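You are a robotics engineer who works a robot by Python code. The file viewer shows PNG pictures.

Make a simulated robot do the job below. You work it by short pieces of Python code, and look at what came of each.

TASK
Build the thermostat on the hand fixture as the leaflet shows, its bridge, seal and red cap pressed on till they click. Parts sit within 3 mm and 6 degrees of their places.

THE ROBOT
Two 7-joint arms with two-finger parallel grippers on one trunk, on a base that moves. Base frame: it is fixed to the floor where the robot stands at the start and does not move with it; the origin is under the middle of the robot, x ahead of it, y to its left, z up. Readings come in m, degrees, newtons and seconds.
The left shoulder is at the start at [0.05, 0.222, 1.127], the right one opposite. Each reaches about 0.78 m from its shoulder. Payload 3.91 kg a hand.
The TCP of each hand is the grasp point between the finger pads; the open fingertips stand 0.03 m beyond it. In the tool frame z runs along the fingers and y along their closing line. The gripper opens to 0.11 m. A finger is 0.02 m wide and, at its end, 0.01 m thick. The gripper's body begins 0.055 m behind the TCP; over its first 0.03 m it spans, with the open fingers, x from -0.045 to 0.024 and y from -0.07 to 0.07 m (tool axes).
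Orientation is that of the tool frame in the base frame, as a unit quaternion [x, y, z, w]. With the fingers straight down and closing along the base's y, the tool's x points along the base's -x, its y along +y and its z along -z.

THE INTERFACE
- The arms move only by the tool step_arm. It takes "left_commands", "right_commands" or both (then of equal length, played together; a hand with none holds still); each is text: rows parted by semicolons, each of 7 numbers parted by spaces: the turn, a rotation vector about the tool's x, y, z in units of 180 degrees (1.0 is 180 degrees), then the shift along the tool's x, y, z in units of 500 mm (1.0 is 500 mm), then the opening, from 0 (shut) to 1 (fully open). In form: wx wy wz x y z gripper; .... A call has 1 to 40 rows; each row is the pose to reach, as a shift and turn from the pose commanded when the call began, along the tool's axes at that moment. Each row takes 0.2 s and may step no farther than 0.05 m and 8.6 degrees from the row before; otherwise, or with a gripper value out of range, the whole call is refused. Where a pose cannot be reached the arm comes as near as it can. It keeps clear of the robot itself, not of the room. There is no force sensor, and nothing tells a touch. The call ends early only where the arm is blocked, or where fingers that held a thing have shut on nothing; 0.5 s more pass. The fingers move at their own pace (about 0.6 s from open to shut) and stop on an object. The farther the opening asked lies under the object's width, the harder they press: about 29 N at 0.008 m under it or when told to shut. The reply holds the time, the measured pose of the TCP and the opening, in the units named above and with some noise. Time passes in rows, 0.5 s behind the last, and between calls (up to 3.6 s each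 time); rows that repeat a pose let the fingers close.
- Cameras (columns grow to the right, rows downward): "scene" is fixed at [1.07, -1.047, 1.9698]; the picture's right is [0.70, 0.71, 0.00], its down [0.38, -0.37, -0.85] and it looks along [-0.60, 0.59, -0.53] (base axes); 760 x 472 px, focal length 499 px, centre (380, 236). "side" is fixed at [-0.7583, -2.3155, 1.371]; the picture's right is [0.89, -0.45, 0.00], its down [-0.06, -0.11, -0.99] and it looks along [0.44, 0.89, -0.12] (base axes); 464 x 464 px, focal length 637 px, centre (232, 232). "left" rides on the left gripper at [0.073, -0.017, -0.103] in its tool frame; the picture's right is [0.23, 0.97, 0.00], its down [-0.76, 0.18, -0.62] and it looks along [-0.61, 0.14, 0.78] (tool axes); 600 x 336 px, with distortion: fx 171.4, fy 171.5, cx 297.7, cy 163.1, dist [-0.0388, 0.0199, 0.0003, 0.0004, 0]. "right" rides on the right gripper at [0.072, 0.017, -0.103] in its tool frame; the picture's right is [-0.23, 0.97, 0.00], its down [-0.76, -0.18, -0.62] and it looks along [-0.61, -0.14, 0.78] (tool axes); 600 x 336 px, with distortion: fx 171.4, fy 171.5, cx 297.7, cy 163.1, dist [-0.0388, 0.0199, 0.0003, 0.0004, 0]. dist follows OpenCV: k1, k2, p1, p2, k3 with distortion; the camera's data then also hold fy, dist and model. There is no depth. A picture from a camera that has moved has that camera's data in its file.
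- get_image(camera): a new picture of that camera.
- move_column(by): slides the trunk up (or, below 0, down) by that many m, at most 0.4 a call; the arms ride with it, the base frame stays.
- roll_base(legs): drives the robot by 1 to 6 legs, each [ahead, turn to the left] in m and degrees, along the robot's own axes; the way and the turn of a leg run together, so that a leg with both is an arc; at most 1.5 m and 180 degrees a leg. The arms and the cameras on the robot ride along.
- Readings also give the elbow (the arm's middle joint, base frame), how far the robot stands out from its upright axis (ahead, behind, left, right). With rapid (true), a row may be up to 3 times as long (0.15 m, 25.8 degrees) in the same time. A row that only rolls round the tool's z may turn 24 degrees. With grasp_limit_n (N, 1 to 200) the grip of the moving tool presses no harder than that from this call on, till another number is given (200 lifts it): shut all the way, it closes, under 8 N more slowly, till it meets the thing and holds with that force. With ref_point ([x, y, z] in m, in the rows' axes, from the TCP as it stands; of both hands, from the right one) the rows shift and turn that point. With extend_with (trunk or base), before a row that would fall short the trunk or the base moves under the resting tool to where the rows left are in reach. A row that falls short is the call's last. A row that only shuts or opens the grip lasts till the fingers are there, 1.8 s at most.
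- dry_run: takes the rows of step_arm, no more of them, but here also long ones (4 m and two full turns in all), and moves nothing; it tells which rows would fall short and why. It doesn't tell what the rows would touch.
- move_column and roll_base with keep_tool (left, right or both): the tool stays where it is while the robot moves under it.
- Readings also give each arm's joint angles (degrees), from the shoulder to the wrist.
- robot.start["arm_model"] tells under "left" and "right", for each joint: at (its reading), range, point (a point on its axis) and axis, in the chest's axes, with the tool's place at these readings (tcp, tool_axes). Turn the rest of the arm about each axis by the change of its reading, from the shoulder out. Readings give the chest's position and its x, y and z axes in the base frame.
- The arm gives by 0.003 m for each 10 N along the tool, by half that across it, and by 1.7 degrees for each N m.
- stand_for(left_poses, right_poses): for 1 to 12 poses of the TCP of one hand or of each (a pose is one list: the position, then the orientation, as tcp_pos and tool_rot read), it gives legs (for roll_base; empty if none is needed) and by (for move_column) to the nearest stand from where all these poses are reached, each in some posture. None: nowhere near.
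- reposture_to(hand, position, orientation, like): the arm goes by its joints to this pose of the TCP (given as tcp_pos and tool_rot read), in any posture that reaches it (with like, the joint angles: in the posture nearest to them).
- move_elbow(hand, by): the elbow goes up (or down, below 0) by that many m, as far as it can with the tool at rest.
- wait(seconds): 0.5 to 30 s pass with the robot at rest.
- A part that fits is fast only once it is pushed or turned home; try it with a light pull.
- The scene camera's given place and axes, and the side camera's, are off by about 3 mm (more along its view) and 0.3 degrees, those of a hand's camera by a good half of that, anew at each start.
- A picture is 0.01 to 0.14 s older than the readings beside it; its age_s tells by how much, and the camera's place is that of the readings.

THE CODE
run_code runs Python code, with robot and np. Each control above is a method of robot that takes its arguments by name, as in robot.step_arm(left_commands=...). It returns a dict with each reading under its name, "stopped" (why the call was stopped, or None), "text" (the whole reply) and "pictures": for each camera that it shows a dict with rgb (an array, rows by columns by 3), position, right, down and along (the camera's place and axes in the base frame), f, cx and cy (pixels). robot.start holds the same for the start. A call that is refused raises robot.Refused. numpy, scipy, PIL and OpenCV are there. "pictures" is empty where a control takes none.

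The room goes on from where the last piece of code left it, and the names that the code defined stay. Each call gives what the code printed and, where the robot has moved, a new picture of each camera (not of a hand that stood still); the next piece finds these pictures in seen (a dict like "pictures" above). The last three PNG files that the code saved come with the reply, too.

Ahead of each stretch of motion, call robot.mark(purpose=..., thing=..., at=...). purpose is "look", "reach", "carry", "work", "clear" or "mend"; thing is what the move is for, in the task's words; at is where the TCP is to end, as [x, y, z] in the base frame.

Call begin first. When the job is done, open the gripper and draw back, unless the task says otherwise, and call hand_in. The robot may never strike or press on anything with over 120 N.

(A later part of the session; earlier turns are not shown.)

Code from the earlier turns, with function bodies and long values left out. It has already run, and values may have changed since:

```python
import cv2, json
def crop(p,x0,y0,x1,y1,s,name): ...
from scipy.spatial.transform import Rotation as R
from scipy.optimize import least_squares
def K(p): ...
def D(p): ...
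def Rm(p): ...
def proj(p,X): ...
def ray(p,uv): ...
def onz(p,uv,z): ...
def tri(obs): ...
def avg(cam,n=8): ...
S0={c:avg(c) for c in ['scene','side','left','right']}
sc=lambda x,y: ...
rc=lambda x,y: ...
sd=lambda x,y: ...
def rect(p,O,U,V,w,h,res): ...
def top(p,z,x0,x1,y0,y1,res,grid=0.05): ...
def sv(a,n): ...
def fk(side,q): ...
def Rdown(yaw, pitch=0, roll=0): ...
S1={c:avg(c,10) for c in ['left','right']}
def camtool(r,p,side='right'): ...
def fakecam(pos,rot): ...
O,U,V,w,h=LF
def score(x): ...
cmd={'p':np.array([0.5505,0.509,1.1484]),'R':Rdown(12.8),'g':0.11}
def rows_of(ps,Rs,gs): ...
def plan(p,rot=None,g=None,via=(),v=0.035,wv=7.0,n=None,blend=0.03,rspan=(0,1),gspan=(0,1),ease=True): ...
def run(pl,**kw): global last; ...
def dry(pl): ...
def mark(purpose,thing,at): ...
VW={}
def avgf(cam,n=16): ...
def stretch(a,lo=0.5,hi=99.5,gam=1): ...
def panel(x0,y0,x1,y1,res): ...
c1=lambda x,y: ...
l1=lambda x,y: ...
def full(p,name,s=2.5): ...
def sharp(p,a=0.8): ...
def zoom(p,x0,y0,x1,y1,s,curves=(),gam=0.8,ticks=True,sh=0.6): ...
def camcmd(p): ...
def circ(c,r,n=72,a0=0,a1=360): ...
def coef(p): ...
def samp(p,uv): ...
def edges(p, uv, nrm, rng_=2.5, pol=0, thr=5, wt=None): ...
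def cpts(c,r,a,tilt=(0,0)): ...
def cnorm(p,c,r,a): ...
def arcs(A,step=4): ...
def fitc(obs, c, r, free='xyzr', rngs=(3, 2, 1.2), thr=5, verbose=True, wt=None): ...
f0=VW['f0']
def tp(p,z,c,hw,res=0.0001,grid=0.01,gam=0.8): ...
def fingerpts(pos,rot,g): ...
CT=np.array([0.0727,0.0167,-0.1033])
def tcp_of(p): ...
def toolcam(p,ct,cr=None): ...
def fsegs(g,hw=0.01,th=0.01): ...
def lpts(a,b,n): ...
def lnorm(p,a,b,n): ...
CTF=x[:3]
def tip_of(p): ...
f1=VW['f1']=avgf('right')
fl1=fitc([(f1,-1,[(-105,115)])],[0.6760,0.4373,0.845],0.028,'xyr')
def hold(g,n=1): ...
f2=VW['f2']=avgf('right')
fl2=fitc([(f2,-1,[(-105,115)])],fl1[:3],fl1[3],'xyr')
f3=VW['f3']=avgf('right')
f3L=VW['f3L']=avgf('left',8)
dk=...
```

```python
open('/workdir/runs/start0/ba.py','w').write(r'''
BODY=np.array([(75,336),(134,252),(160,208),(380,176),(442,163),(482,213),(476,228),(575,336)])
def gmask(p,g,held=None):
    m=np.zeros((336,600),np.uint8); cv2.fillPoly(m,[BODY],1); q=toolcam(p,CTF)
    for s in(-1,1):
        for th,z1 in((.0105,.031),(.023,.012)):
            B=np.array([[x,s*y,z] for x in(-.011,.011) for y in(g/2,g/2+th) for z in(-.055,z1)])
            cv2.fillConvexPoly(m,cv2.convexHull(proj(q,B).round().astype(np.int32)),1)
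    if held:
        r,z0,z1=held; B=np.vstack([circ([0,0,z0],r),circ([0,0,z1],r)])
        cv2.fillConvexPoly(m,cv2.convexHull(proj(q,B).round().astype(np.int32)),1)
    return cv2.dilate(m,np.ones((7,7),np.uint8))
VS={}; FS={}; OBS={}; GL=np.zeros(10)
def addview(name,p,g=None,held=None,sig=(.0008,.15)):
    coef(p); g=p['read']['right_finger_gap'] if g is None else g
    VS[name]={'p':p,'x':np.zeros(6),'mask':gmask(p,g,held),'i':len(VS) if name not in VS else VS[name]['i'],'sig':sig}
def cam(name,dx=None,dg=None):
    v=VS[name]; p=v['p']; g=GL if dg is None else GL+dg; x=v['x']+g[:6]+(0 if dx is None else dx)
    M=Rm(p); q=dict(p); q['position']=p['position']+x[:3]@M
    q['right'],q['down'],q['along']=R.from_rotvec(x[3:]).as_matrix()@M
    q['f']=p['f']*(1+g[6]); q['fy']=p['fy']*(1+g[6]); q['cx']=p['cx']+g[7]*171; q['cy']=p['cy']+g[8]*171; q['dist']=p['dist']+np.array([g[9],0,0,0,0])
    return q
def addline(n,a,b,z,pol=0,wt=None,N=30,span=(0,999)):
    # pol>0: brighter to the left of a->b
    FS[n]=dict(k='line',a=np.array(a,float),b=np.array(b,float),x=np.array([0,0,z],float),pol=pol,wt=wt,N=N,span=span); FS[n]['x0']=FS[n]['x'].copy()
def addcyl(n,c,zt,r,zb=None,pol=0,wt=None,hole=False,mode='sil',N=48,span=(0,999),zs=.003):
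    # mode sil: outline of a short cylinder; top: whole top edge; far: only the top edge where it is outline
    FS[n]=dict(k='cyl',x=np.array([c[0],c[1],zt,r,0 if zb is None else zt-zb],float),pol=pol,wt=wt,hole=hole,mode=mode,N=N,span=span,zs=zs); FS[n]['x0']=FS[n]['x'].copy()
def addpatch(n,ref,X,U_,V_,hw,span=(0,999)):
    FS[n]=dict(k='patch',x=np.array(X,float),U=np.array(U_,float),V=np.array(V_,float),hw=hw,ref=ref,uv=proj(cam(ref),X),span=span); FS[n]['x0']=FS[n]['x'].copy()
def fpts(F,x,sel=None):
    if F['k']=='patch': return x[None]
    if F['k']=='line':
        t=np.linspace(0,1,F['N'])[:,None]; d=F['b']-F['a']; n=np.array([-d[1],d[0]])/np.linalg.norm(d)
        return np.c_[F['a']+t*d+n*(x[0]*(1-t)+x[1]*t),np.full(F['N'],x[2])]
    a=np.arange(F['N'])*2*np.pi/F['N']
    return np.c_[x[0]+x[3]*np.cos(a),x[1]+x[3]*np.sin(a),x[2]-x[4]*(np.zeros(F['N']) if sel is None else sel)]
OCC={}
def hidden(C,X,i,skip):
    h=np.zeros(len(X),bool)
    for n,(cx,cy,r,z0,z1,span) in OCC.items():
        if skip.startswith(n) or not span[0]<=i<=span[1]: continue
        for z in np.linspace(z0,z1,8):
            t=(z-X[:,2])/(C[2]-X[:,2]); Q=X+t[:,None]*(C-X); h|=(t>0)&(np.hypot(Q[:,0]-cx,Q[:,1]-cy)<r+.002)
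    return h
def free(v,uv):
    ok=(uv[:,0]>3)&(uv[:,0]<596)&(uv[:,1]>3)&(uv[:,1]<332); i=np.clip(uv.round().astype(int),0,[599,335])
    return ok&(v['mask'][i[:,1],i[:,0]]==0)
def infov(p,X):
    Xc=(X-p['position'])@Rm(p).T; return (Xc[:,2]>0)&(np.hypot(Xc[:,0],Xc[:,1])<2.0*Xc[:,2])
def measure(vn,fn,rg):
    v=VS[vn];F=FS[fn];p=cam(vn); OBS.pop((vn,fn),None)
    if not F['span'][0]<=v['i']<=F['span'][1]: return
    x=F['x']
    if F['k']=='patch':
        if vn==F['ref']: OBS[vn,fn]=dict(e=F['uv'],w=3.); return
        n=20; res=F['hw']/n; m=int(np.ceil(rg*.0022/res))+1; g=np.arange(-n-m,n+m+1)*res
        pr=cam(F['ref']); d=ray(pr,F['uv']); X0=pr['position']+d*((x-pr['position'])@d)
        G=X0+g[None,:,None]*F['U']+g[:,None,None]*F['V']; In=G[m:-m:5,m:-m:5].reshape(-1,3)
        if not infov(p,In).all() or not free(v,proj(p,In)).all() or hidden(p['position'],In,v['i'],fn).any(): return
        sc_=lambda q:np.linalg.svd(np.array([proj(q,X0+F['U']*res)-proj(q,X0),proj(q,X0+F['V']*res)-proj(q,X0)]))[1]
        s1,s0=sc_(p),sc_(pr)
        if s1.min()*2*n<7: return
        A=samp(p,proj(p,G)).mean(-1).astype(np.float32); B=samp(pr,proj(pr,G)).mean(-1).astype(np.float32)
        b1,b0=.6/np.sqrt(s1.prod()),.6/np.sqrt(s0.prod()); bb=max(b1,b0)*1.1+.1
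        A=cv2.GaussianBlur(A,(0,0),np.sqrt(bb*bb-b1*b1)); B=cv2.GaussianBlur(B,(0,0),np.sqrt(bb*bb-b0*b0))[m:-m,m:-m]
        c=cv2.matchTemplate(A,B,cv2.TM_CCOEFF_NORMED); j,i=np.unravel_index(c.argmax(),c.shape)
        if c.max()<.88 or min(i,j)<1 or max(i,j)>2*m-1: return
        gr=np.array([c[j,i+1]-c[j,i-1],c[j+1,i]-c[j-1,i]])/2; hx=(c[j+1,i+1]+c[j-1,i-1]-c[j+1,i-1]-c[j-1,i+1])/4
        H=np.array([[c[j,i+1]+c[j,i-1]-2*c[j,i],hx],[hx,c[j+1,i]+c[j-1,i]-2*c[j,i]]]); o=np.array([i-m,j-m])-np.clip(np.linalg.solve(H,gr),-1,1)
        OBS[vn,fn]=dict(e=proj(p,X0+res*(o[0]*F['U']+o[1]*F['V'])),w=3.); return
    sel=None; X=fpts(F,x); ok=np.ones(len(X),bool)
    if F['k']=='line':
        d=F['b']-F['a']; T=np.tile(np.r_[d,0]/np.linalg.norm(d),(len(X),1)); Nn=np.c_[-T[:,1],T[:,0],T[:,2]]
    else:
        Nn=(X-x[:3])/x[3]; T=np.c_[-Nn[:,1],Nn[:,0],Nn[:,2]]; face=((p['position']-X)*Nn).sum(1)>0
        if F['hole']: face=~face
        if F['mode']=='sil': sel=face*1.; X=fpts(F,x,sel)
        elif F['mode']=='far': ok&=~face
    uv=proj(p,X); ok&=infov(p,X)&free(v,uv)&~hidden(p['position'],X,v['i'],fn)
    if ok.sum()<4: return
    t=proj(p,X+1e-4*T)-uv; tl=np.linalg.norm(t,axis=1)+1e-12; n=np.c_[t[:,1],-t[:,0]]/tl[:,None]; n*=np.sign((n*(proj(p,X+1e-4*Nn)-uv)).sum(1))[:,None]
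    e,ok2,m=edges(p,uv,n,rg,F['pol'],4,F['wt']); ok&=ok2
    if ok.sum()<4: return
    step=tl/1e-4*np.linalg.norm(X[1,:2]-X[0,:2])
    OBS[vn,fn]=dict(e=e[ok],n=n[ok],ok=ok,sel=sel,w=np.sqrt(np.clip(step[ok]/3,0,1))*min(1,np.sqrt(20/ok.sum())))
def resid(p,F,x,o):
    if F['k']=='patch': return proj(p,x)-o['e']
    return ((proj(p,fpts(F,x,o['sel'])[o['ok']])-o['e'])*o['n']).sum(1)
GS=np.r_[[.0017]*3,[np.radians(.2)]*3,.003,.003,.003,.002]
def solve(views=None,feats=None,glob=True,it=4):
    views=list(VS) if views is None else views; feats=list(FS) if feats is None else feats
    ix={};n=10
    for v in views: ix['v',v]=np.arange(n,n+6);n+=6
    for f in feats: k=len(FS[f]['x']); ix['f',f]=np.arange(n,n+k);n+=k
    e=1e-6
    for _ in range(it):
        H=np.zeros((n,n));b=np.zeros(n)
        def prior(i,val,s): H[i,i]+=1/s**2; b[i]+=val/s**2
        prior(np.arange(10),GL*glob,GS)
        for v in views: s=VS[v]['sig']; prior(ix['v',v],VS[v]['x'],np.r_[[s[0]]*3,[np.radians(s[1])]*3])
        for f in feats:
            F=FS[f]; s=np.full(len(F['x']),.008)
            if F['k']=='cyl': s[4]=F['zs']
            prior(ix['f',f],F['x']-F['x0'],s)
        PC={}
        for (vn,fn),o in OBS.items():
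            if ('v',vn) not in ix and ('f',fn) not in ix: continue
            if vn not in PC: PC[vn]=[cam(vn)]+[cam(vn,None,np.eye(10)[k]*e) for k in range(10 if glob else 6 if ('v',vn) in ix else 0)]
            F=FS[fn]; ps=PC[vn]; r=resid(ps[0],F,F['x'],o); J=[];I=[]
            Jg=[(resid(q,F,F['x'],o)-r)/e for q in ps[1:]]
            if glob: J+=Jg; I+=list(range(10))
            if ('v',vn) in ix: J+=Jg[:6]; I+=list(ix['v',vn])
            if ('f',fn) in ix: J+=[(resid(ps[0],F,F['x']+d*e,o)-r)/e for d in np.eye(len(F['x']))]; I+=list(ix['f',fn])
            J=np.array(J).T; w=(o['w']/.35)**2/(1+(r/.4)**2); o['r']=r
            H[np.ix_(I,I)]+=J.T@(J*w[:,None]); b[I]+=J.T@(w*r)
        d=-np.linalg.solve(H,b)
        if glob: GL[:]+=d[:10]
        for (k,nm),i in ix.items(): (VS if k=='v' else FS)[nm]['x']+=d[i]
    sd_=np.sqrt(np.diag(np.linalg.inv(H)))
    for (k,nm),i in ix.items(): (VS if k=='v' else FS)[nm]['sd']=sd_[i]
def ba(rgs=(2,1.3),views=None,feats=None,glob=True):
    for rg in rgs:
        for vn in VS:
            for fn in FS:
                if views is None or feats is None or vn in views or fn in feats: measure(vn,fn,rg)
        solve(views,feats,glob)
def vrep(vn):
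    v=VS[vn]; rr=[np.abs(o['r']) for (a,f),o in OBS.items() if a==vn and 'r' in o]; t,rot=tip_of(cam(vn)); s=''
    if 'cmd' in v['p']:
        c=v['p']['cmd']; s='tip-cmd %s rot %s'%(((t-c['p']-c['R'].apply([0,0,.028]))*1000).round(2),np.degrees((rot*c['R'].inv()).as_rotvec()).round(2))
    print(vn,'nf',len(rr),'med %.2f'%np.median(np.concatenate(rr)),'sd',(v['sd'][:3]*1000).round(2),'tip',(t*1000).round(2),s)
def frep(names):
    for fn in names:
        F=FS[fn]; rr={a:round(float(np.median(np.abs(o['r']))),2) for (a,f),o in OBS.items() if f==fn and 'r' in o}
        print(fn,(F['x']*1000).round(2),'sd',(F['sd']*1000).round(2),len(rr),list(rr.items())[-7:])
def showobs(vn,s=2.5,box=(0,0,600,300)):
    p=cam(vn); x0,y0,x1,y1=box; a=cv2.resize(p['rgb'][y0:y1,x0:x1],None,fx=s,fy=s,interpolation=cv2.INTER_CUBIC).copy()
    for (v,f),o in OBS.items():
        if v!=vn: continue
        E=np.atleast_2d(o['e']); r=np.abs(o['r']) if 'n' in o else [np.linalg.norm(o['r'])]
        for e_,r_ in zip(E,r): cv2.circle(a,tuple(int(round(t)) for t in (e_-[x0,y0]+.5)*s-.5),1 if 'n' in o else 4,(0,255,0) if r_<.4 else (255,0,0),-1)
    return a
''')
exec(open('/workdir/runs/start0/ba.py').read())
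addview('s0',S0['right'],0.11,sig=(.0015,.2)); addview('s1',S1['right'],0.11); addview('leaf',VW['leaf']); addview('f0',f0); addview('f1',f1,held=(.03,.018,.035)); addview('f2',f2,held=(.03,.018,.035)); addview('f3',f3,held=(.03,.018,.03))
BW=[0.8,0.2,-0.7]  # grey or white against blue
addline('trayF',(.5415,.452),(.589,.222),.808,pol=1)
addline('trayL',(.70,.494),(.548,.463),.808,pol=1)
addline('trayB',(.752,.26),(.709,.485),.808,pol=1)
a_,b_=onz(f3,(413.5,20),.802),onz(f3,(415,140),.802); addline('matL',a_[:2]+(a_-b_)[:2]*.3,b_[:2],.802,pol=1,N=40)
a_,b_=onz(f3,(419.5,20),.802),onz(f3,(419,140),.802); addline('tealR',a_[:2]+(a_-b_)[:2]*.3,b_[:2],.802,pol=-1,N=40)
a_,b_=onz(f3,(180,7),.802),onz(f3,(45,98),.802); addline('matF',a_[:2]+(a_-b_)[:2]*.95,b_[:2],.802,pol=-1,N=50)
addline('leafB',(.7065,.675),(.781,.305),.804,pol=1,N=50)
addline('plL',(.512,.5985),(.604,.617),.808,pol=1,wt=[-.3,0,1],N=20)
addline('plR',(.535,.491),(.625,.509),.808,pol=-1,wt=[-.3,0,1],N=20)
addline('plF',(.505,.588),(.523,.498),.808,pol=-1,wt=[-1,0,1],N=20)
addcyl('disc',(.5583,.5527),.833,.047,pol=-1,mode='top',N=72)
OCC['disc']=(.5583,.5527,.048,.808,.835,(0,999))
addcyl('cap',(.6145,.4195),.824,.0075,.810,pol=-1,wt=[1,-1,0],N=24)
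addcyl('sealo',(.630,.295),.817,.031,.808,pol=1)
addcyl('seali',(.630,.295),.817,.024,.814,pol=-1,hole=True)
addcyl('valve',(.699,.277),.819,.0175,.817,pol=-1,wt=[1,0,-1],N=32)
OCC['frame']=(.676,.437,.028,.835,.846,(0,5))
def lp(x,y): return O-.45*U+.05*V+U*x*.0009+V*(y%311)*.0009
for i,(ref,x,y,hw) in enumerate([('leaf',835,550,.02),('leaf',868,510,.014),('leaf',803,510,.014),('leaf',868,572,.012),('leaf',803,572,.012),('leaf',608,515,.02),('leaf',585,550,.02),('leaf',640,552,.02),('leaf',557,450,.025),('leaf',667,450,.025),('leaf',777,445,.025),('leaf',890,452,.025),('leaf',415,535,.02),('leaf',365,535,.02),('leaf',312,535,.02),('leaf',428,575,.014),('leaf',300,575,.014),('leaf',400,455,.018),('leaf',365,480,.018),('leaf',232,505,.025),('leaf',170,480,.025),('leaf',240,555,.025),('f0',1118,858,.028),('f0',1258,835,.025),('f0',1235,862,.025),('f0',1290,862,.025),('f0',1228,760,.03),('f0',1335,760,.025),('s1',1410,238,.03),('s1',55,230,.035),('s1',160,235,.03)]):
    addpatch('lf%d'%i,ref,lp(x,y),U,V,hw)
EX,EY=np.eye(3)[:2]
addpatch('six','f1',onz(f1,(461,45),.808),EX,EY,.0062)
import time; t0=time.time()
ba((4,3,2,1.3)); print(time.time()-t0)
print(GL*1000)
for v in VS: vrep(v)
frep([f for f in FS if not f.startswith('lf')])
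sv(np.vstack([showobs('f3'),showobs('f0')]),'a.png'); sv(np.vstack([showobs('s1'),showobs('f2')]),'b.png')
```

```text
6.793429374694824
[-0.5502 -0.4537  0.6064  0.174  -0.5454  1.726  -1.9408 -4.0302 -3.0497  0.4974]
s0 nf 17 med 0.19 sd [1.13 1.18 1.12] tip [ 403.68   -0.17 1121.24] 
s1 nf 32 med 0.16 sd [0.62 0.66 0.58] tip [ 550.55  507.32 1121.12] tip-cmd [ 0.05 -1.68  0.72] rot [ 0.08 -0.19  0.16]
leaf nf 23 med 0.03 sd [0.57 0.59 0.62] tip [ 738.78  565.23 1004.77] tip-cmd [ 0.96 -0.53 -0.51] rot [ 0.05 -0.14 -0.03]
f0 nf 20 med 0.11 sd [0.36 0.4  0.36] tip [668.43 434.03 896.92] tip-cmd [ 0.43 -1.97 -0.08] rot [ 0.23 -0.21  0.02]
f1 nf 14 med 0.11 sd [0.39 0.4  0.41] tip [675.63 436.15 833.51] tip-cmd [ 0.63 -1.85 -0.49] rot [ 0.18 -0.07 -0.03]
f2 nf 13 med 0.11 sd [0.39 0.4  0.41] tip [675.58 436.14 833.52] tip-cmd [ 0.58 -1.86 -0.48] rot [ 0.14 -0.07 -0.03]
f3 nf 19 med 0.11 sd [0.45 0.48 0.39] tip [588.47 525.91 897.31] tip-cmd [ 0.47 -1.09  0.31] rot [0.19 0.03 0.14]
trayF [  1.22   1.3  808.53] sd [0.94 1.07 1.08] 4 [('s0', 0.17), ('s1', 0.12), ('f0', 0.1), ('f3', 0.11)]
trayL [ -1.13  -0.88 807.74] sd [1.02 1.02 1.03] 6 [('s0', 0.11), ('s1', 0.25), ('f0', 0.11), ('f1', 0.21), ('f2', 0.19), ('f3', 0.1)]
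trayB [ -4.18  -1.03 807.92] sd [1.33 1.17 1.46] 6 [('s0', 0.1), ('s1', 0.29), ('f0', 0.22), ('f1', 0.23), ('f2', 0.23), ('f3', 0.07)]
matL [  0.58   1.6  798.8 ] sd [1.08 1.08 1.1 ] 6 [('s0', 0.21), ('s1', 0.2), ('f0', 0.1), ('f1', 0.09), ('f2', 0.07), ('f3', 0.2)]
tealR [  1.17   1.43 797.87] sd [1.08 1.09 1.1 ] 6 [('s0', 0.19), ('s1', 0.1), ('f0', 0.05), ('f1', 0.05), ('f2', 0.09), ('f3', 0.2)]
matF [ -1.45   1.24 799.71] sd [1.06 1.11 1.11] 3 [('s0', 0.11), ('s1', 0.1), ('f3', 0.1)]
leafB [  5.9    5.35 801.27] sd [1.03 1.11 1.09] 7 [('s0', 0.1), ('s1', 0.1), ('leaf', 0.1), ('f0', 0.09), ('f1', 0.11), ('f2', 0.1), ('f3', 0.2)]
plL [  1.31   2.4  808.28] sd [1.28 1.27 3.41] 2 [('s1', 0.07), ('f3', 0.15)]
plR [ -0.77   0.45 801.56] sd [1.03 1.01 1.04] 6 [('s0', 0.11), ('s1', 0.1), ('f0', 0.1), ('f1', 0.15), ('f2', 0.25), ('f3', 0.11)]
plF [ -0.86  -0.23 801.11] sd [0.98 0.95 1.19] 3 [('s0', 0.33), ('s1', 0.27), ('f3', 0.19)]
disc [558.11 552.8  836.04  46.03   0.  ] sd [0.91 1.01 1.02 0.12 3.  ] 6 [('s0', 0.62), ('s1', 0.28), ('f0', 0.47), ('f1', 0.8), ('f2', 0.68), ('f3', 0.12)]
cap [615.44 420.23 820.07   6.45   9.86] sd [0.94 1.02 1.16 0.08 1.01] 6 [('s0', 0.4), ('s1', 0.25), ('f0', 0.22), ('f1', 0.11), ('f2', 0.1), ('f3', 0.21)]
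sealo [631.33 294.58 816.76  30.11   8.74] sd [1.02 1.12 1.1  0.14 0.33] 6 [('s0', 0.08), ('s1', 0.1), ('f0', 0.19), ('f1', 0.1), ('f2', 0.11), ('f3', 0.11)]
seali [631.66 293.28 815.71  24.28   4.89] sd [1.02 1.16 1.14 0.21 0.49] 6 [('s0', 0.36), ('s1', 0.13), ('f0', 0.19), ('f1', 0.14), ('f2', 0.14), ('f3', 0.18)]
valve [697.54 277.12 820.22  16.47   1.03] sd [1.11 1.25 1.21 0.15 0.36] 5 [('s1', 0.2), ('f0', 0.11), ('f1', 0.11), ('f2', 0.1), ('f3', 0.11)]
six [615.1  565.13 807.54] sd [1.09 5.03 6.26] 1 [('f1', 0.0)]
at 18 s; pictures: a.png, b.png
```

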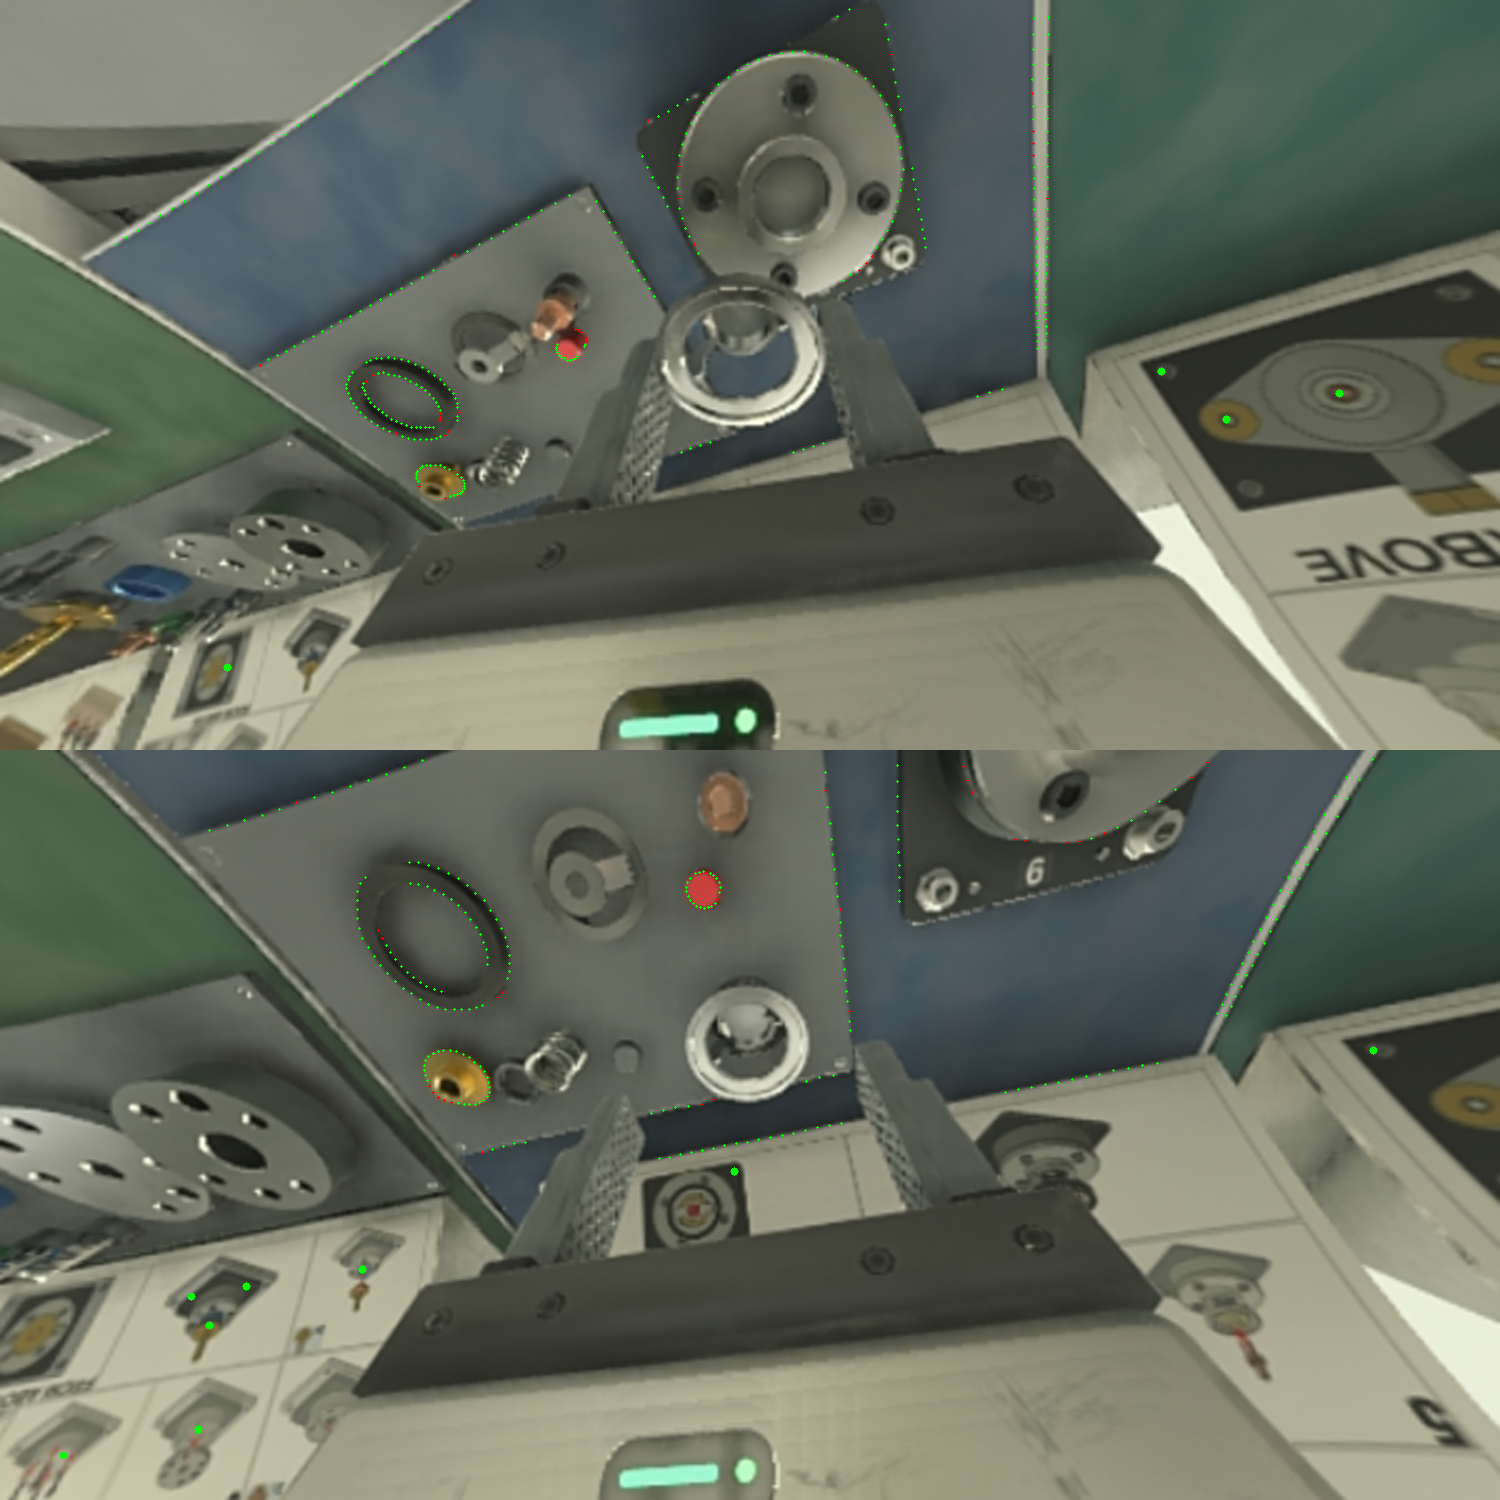

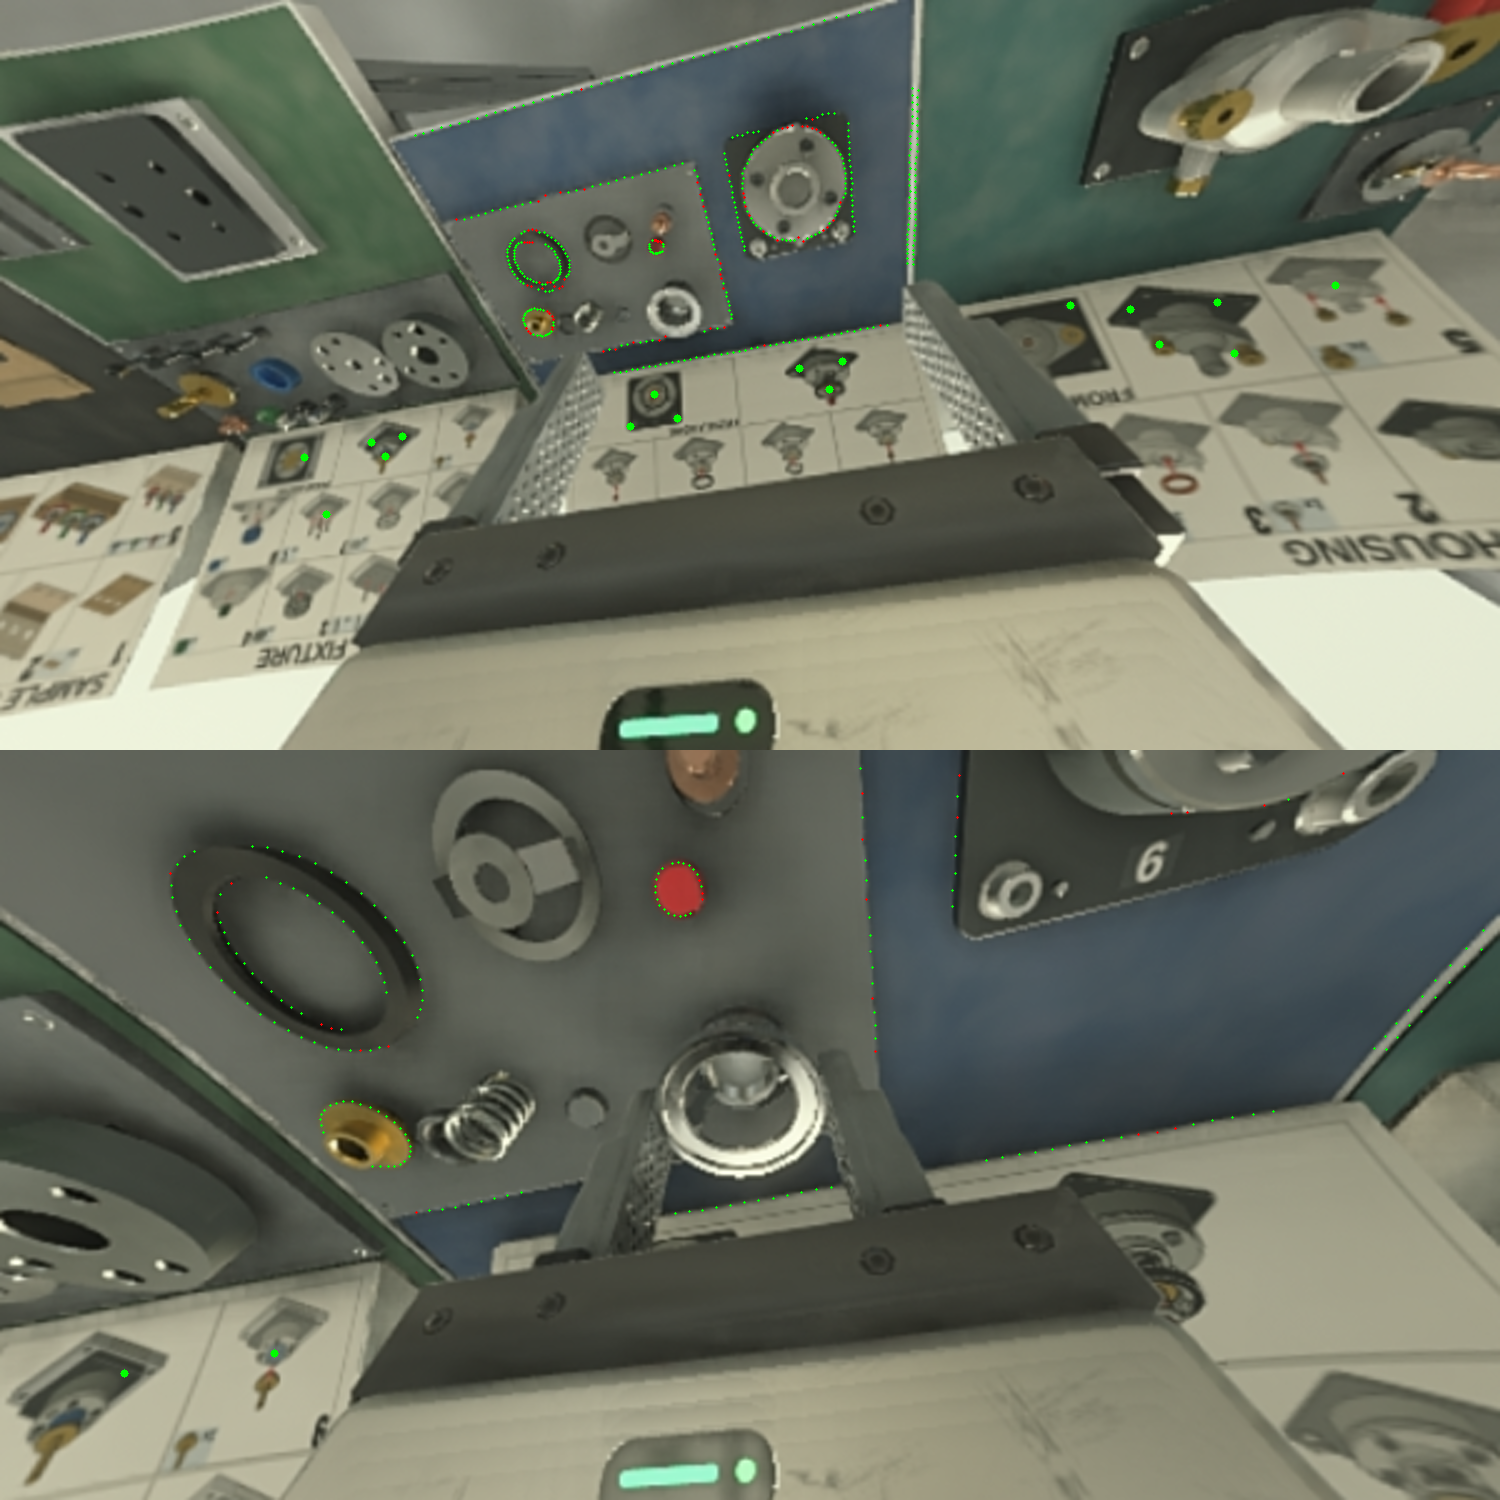

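```python
# pixel-centre convention: shift the principal point by half a pixel
src=open('ba.py').read().replace("q['cx']=p['cx']+g[7]*171; q['cy']=p['cy']+g[8]*171","q['cx']=p['cx']-.5+g[7]*171; q['cy']=p['cy']-.5+g[8]*171").replace("VS={}; FS={}; OBS={}; GL=np.zeros(10)","").replace("OCC={}\n","").replace(".003,.003,.003,.002]",".001,.001,.001,.001]")
open('ba.py','w').write(src); exec(src); GL[7]+=.5/171; GL[8]+=.5/171
FS['disc']['mode']='sil'; FS['disc']['x'][2:]=[.8335,.0465,.001]; FS['disc']['zs']=.001; FS['disc']['x0']=FS['disc']['x'].copy()
del FS['six']; OBS={k:v for k,v in OBS.items() if k[1]!='six'}
addpatch('discsix','f1',onz(cam('f1'),(461,45),.808),EX,EY,.0055)
for i,uv in enumerate([(319.5,37.3),(282.4,77.8),(349.2,79),(313.3,110.3)]):
    X=onz(cam('f3'),uv,.836); addcyl('discs%d'%i,X,.837,.0063,.834,pol=1,N=24,zs=.0015)
FS['cap']['x'][2:]=[.823,.0065,.013]; FS['cap']['x0']=FS['cap']['x'].copy()
ba((2.5,2,1.3)); print(GL*1000)
def fitfingers(views):
    x=np.r_[CTF,0.0095,0.0097]
    for rg in(2,1.2):
        E=[]
        for j,(p,g) in enumerate(views):
            for k,(a,b) in enumerate(fsegs(g,x[3],x[4])):
                uv,n=lnorm(toolcam(p,x[:3]),a,b,12); e,ok,m=edges(p,uv,n,rg,0,10); E.append((j,k,ok,e,n))
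        def res(x):
            o=[]
            for j,k,ok,e,n in E:
                p,g=views[j]; a,b=fsegs(g,x[3],x[4])[k]
                o.append(((proj(toolcam(p,x[:3]),lpts(a,b,12))-e)*n).sum(1)[ok])
            return np.concatenate(o+[(x[:3]-CT)/0.002*0.5,[(x[3]-.01)/.0005*.5]])
        s=least_squares(res,x,loss='soft_l1',f_scale=0.4,x_scale=1e-3); x=s.x
    print('fingers',x*1000,np.median(np.abs(s.fun))); return x[:3]
CTF=fitfingers([(cam('leaf'),.11),(cam('s1'),.11),(cam('s0'),.11),(cam('f0'),.0795)]); TIP=CTF-np.array([0,0,0.03])
for v in VS: vrep(v)
frep([f for f in FS if f[:3] in('dis','cap','sea','val')])
FX=FS['disc']['x'][:2]
print('flange'); fl=fitc([(cam('f0'),-1,[(-90,90)]),(cam('f1'),-1,[(-95,95)]),(cam('s1'),-1,[(-110,70)]),(cam('s0'),-1,[(-30,130)])],[.6755,.4365,.845],.0275)
print('flange hole');fitc([(cam('f0'),1,[(-90,90)]),(cam('f1'),1,[(-30,100)]),(cam('s1'),1,None)],[.6755,.4365,.840],.019)
print('cup');cu=fitc([(cam('f0'),-1,[(-20,70)]),(cam('f1'),-1,[(-35,70)])],[fl[0],fl[1],.82],.0145,'yzr')
print('nest in');ni=fitc([(cam('f3'),1,[(90,270)])],[FX[0],FX[1],.844],.0153,'yzr')
print('nest out');no=fitc([(cam('f3'),-1,[(40,80),(-50,10)])],[FX[0],FX[1],.844],.0215,'yzr',thr=2)
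cs=[circ([*FX,ni[2]],ni[3]),circ([*FX,ni[2]],.0215),circ([*FX,.834],.0215),circ(FS['disc']['x'][:3],FS['disc']['x'][3])]
sv(np.hstack([zoom(cam('f3'),265,15,370,125,8,cs),zoom(cam('s1'),292,47,345,102,16,cs)]),'a.png')
sv(np.hstack([zoom(cam('s0'),515,45,600,110,10,cs),zoom(cam('f0'),375,0,460,65,10,cs)]),'b.png')
```

```text
[-0.4858 -0.6075  0.4926 -0.1302 -0.9804  1.5097 -0.3372 -0.4053 -0.4563  0.1492]
fingers [  73.5436   18.1389 -100.5393    9.4642    9.7076] 0.245419445028531
s0 nf 21 med 0.20 sd [1.08 1.14 1.11] tip [ 404.14    0.91 1122.24] 
s1 nf 36 med 0.18 sd [0.6  0.65 0.55] tip [ 550.64  508.08 1121.54] tip-cmd [ 0.14 -0.92  1.14] rot [ 0.11 -0.16  0.15]
leaf nf 23 med 0.03 sd [0.56 0.58 0.59] tip [ 738.62  565.6  1005.16] tip-cmd [ 0.8  -0.16 -0.12] rot [ 0.1  -0.11 -0.01]
f0 nf 22 med 0.11 sd [0.36 0.4  0.35] tip [668.63 434.58 897.05] tip-cmd [ 0.63 -1.42  0.05] rot [ 0.27 -0.2   0.03]
f1 nf 14 med 0.11 sd [0.38 0.39 0.39] tip [675.78 436.72 833.6 ] tip-cmd [ 0.78 -1.28 -0.4 ] rot [ 0.22 -0.07  0.  ]
f2 nf 14 med 0.10 sd [0.38 0.39 0.39] tip [675.72 436.7  833.61] tip-cmd [ 0.72 -1.3  -0.39] rot [ 0.18 -0.08  0.01]
f3 nf 22 med 0.12 sd [0.44 0.46 0.38] tip [588.74 526.6  897.6 ] tip-cmd [ 0.74 -0.4   0.6 ] rot [0.21 0.05 0.14]
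disc [557.64 552.95 837.64  45.61   5.58] sd [0.88 0.97 0.99 0.12 0.52] 6 [('s0', 0.67), ('s1', 0.2), ('f0', 0.21), ('f1', 0.35), ('f2', 0.28), ('f3', 0.12)]
cap [615.36 420.29 819.8    6.5    9.01] sd [0.91 0.98 1.12 0.08 1.06] 6 [('s0', 0.47), ('s1', 0.2), ('f0', 0.24), ('f1', 0.11), ('f2', 0.11), ('f3', 0.19)]
sealo [631.3  294.69 816.46  30.13   8.64] sd [0.99 1.08 1.06 0.14 0.31] 6 [('s0', 0.09), ('s1', 0.11), ('f0', 0.19), ('f1', 0.11), ('f2', 0.1), ('f3', 0.11)]
seali [631.64 293.42 815.52  24.3    4.97] sd [0.99 1.11 1.11 0.21 0.49] 6 [('s0', 0.4), ('s1', 0.14), ('f0', 0.19), ('f1', 0.15), ('f2', 0.13), ('f3', 0.18)]
valve [697.55 277.23 819.86  16.48   1.  ] sd [1.08 1.21 1.19 0.14 0.35] 5 [('s1', 0.2), ('f0', 0.09), ('f1', 0.1), ('f2', 0.1), ('f3', 0.11)]
discsix [615.   565.96 806.31] sd [0.89 1.1  1.21] 3 [('f0', 0.02), ('f1', 0.01), ('f2', 0.02)]
discs0 [524.59 561.22 842.55   5.66   3.12] sd [0.89 0.99 1.31 0.11 0.92] 3 [('s0', 0.36), ('s1', 0.23), ('f3', 0.4)]
discs1 [551.25 519.83 836.99   6.38   2.6 ] sd [0.9  0.98 1.14 0.15 1.27] 3 [('s0', 0.44), ('s1', 0.42), ('f3', 0.1)]
discs2 [566.57 587.03 838.69   6.24   3.35] sd [0.91 0.99 1.23 0.15 0.91] 3 [('s0', 0.39), ('s1', 0.4), ('f3', 0.11)]
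discs3 [591.32 545.63 839.41   6.48  -0.23] sd [0.89 1.03 1.26 0.22 0.9 ] 3 [('s0', 0.36), ('s1', 0.26), ('f0', 0.45)]
flange
[673.92 436.83 848.07  27.21] [(45, 0.1), (48, 0.2), (45, 0.3), (40, 0.2)]
flange hole
[671.11 436.9  848.68  18.38] [(45, 0.37), (32, 0.18), (88, 0.22)]
cup
[673.92 436.91 820.92  14.07] [(18, 0.83), (27, 0.1)]
nest in
[557.64 552.81 847.54  15.8 ] [(41, 0.13)]
nest out
[557.64 552.46 838.01  24.22] [(21, 0.18)]
at 18 s; pictures: a.png, b.png
```

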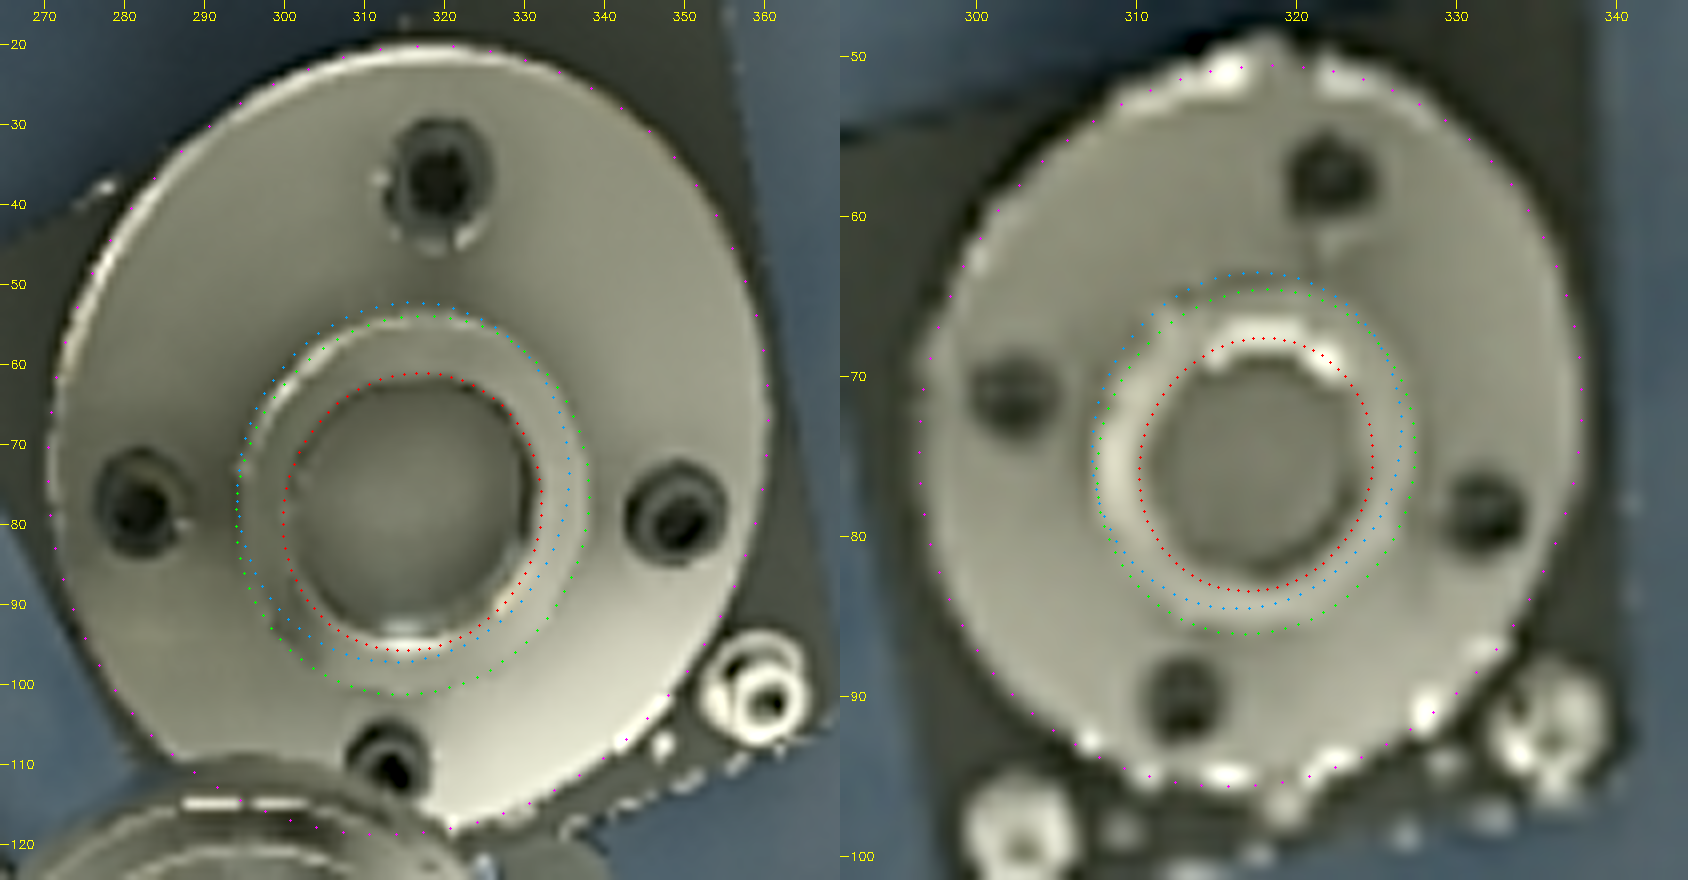

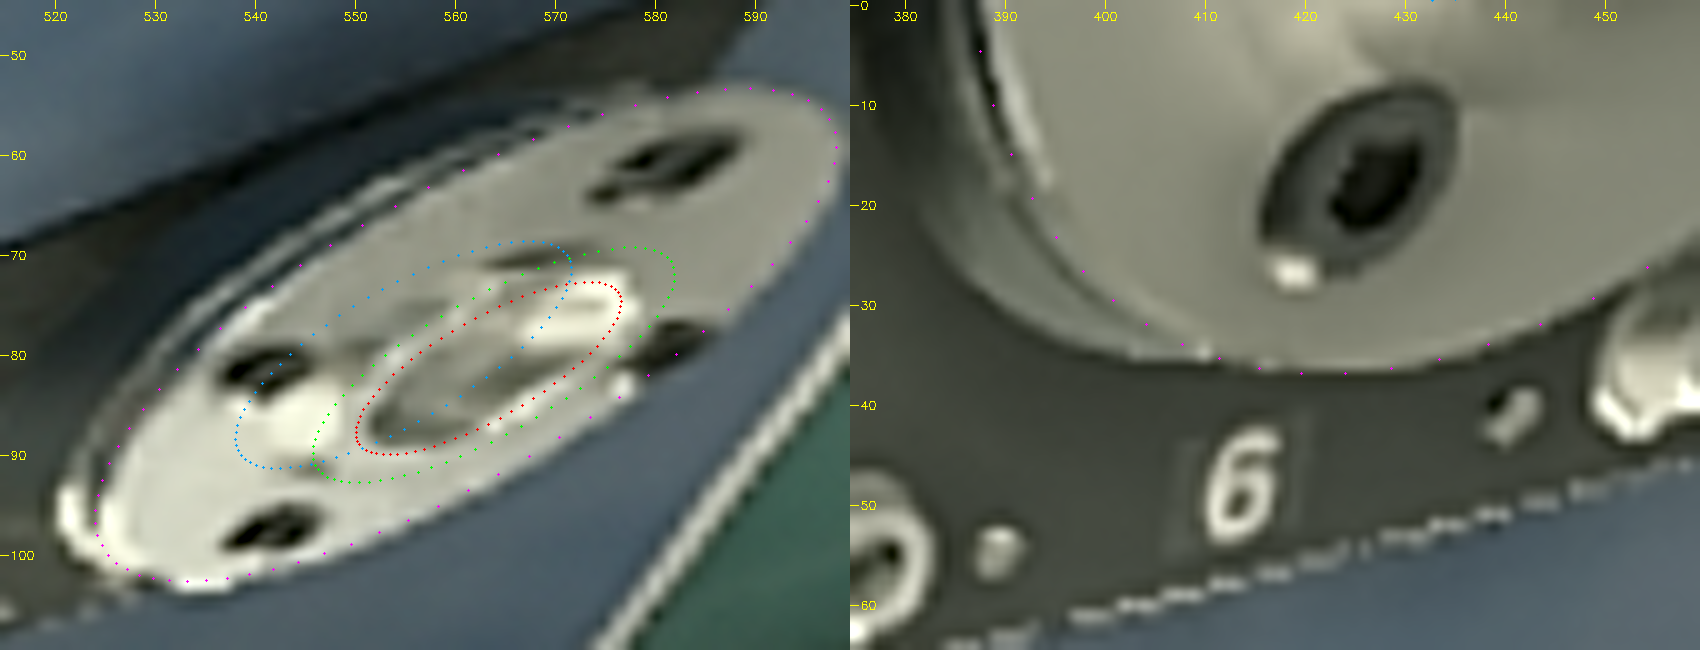

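```python
c3=cam('f3'); t3,r3=tip_of(c3); dz=t3[2]-tip_of(cam('f2'))[0][2]
a=fitc([(c3,-1,[(-70,80)])],[t3[0]-.0017,t3[1],fl[2]+dz],.0272,'xy')
fitc([(c3,-1,[(-70,80)])],[t3[0]-.0017,t3[1],fl[2]+dz],.0272,'xyr')
fitc([(cam('f1'),-1,[(-60,90)])],fl[:3],.0272,'xy');fitc([(cam('f2'),-1,[(-60,90)])],fl[:3],.0272,'xy')
print('cup')
fitc([(cam('f1'),-1,[(-35,70)])],cu[:3],.014,'xy');fitc([(cam('f2'),-1,[(-35,70)])],cu[:3],.014,'xy')
b=fitc([(c3,-1,[(-45,60),(-115,-85)])],[a[0],a[1],cu[2]+dz],.014,'xyr',wt=[1,0,-.7])
print('near bottom edge');nb=fitc([(c3,-1,[(180,240)])],[a[0],a[1],a[2]-.005],.027,'z',wt=[1,0,-1])
print('hole');ho=fitc([(c3,1,[(-40,100),(-130,-100)])],[a[0],a[1],a[2]-.005],.0185,'yzr',wt=[1,0,-1])
print(t3)
cs=[circ(a[:3],a[3]),circ(b[:3],b[3]),circ(nb[:3],nb[3]),circ(ho[:3],ho[3])]
q=dict(c3); ff=c3['f32']; q['f32']=np.repeat((ff[...,0]/(ff[...,2]+1))[...,None],3,2).astype(np.float32)
sv(np.hstack([zoom(c3,266,115,326,165,14,gam=.55),zoom(q,266,115,326,165,14,gam=1,sh=0)]),'a.png')
sv(zoom(c3,255,100,340,180,12,cs),'b.png')
for n in['plL','plR','plF','trayF','matF']:
    X=fpts(FS[n],FS[n]['x']); d=X[-1]-X[0]; print(n,np.degrees(np.arctan2(d[1],d[0]))%90)
```

```text
[586.67 526.39 912.07  27.2 ] [(38, 0.15)]
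[586.87 526.41 912.07  27.05] [(38, 0.19)]
[673.81 436.87 848.07  27.2 ] [(38, 0.15)]
[673.91 436.14 848.07  27.2 ] [(38, 0.19)]
cup
[674.08 436.9  820.92  14.  ] [(27, 0.11)]
[674.24 436.34 820.92  14.  ] [(27, 0.18)]
[587.94 526.2  884.91  13.05] [(34, 0.2)]
near bottom edge
[586.67 526.39 912.73  27.  ] [(7, 0.2)]
hole
[586.67 526.56 907.05  18.19] [(42, 0.22)]
[0.5887 0.5266 0.8976]
plL 11.993180749099581
plR 11.848912122885821
plF 11.700581066186515
trayF 11.695790633762002
matF 11.629265269901367
at 18 s; pictures: a.png, b.png
```

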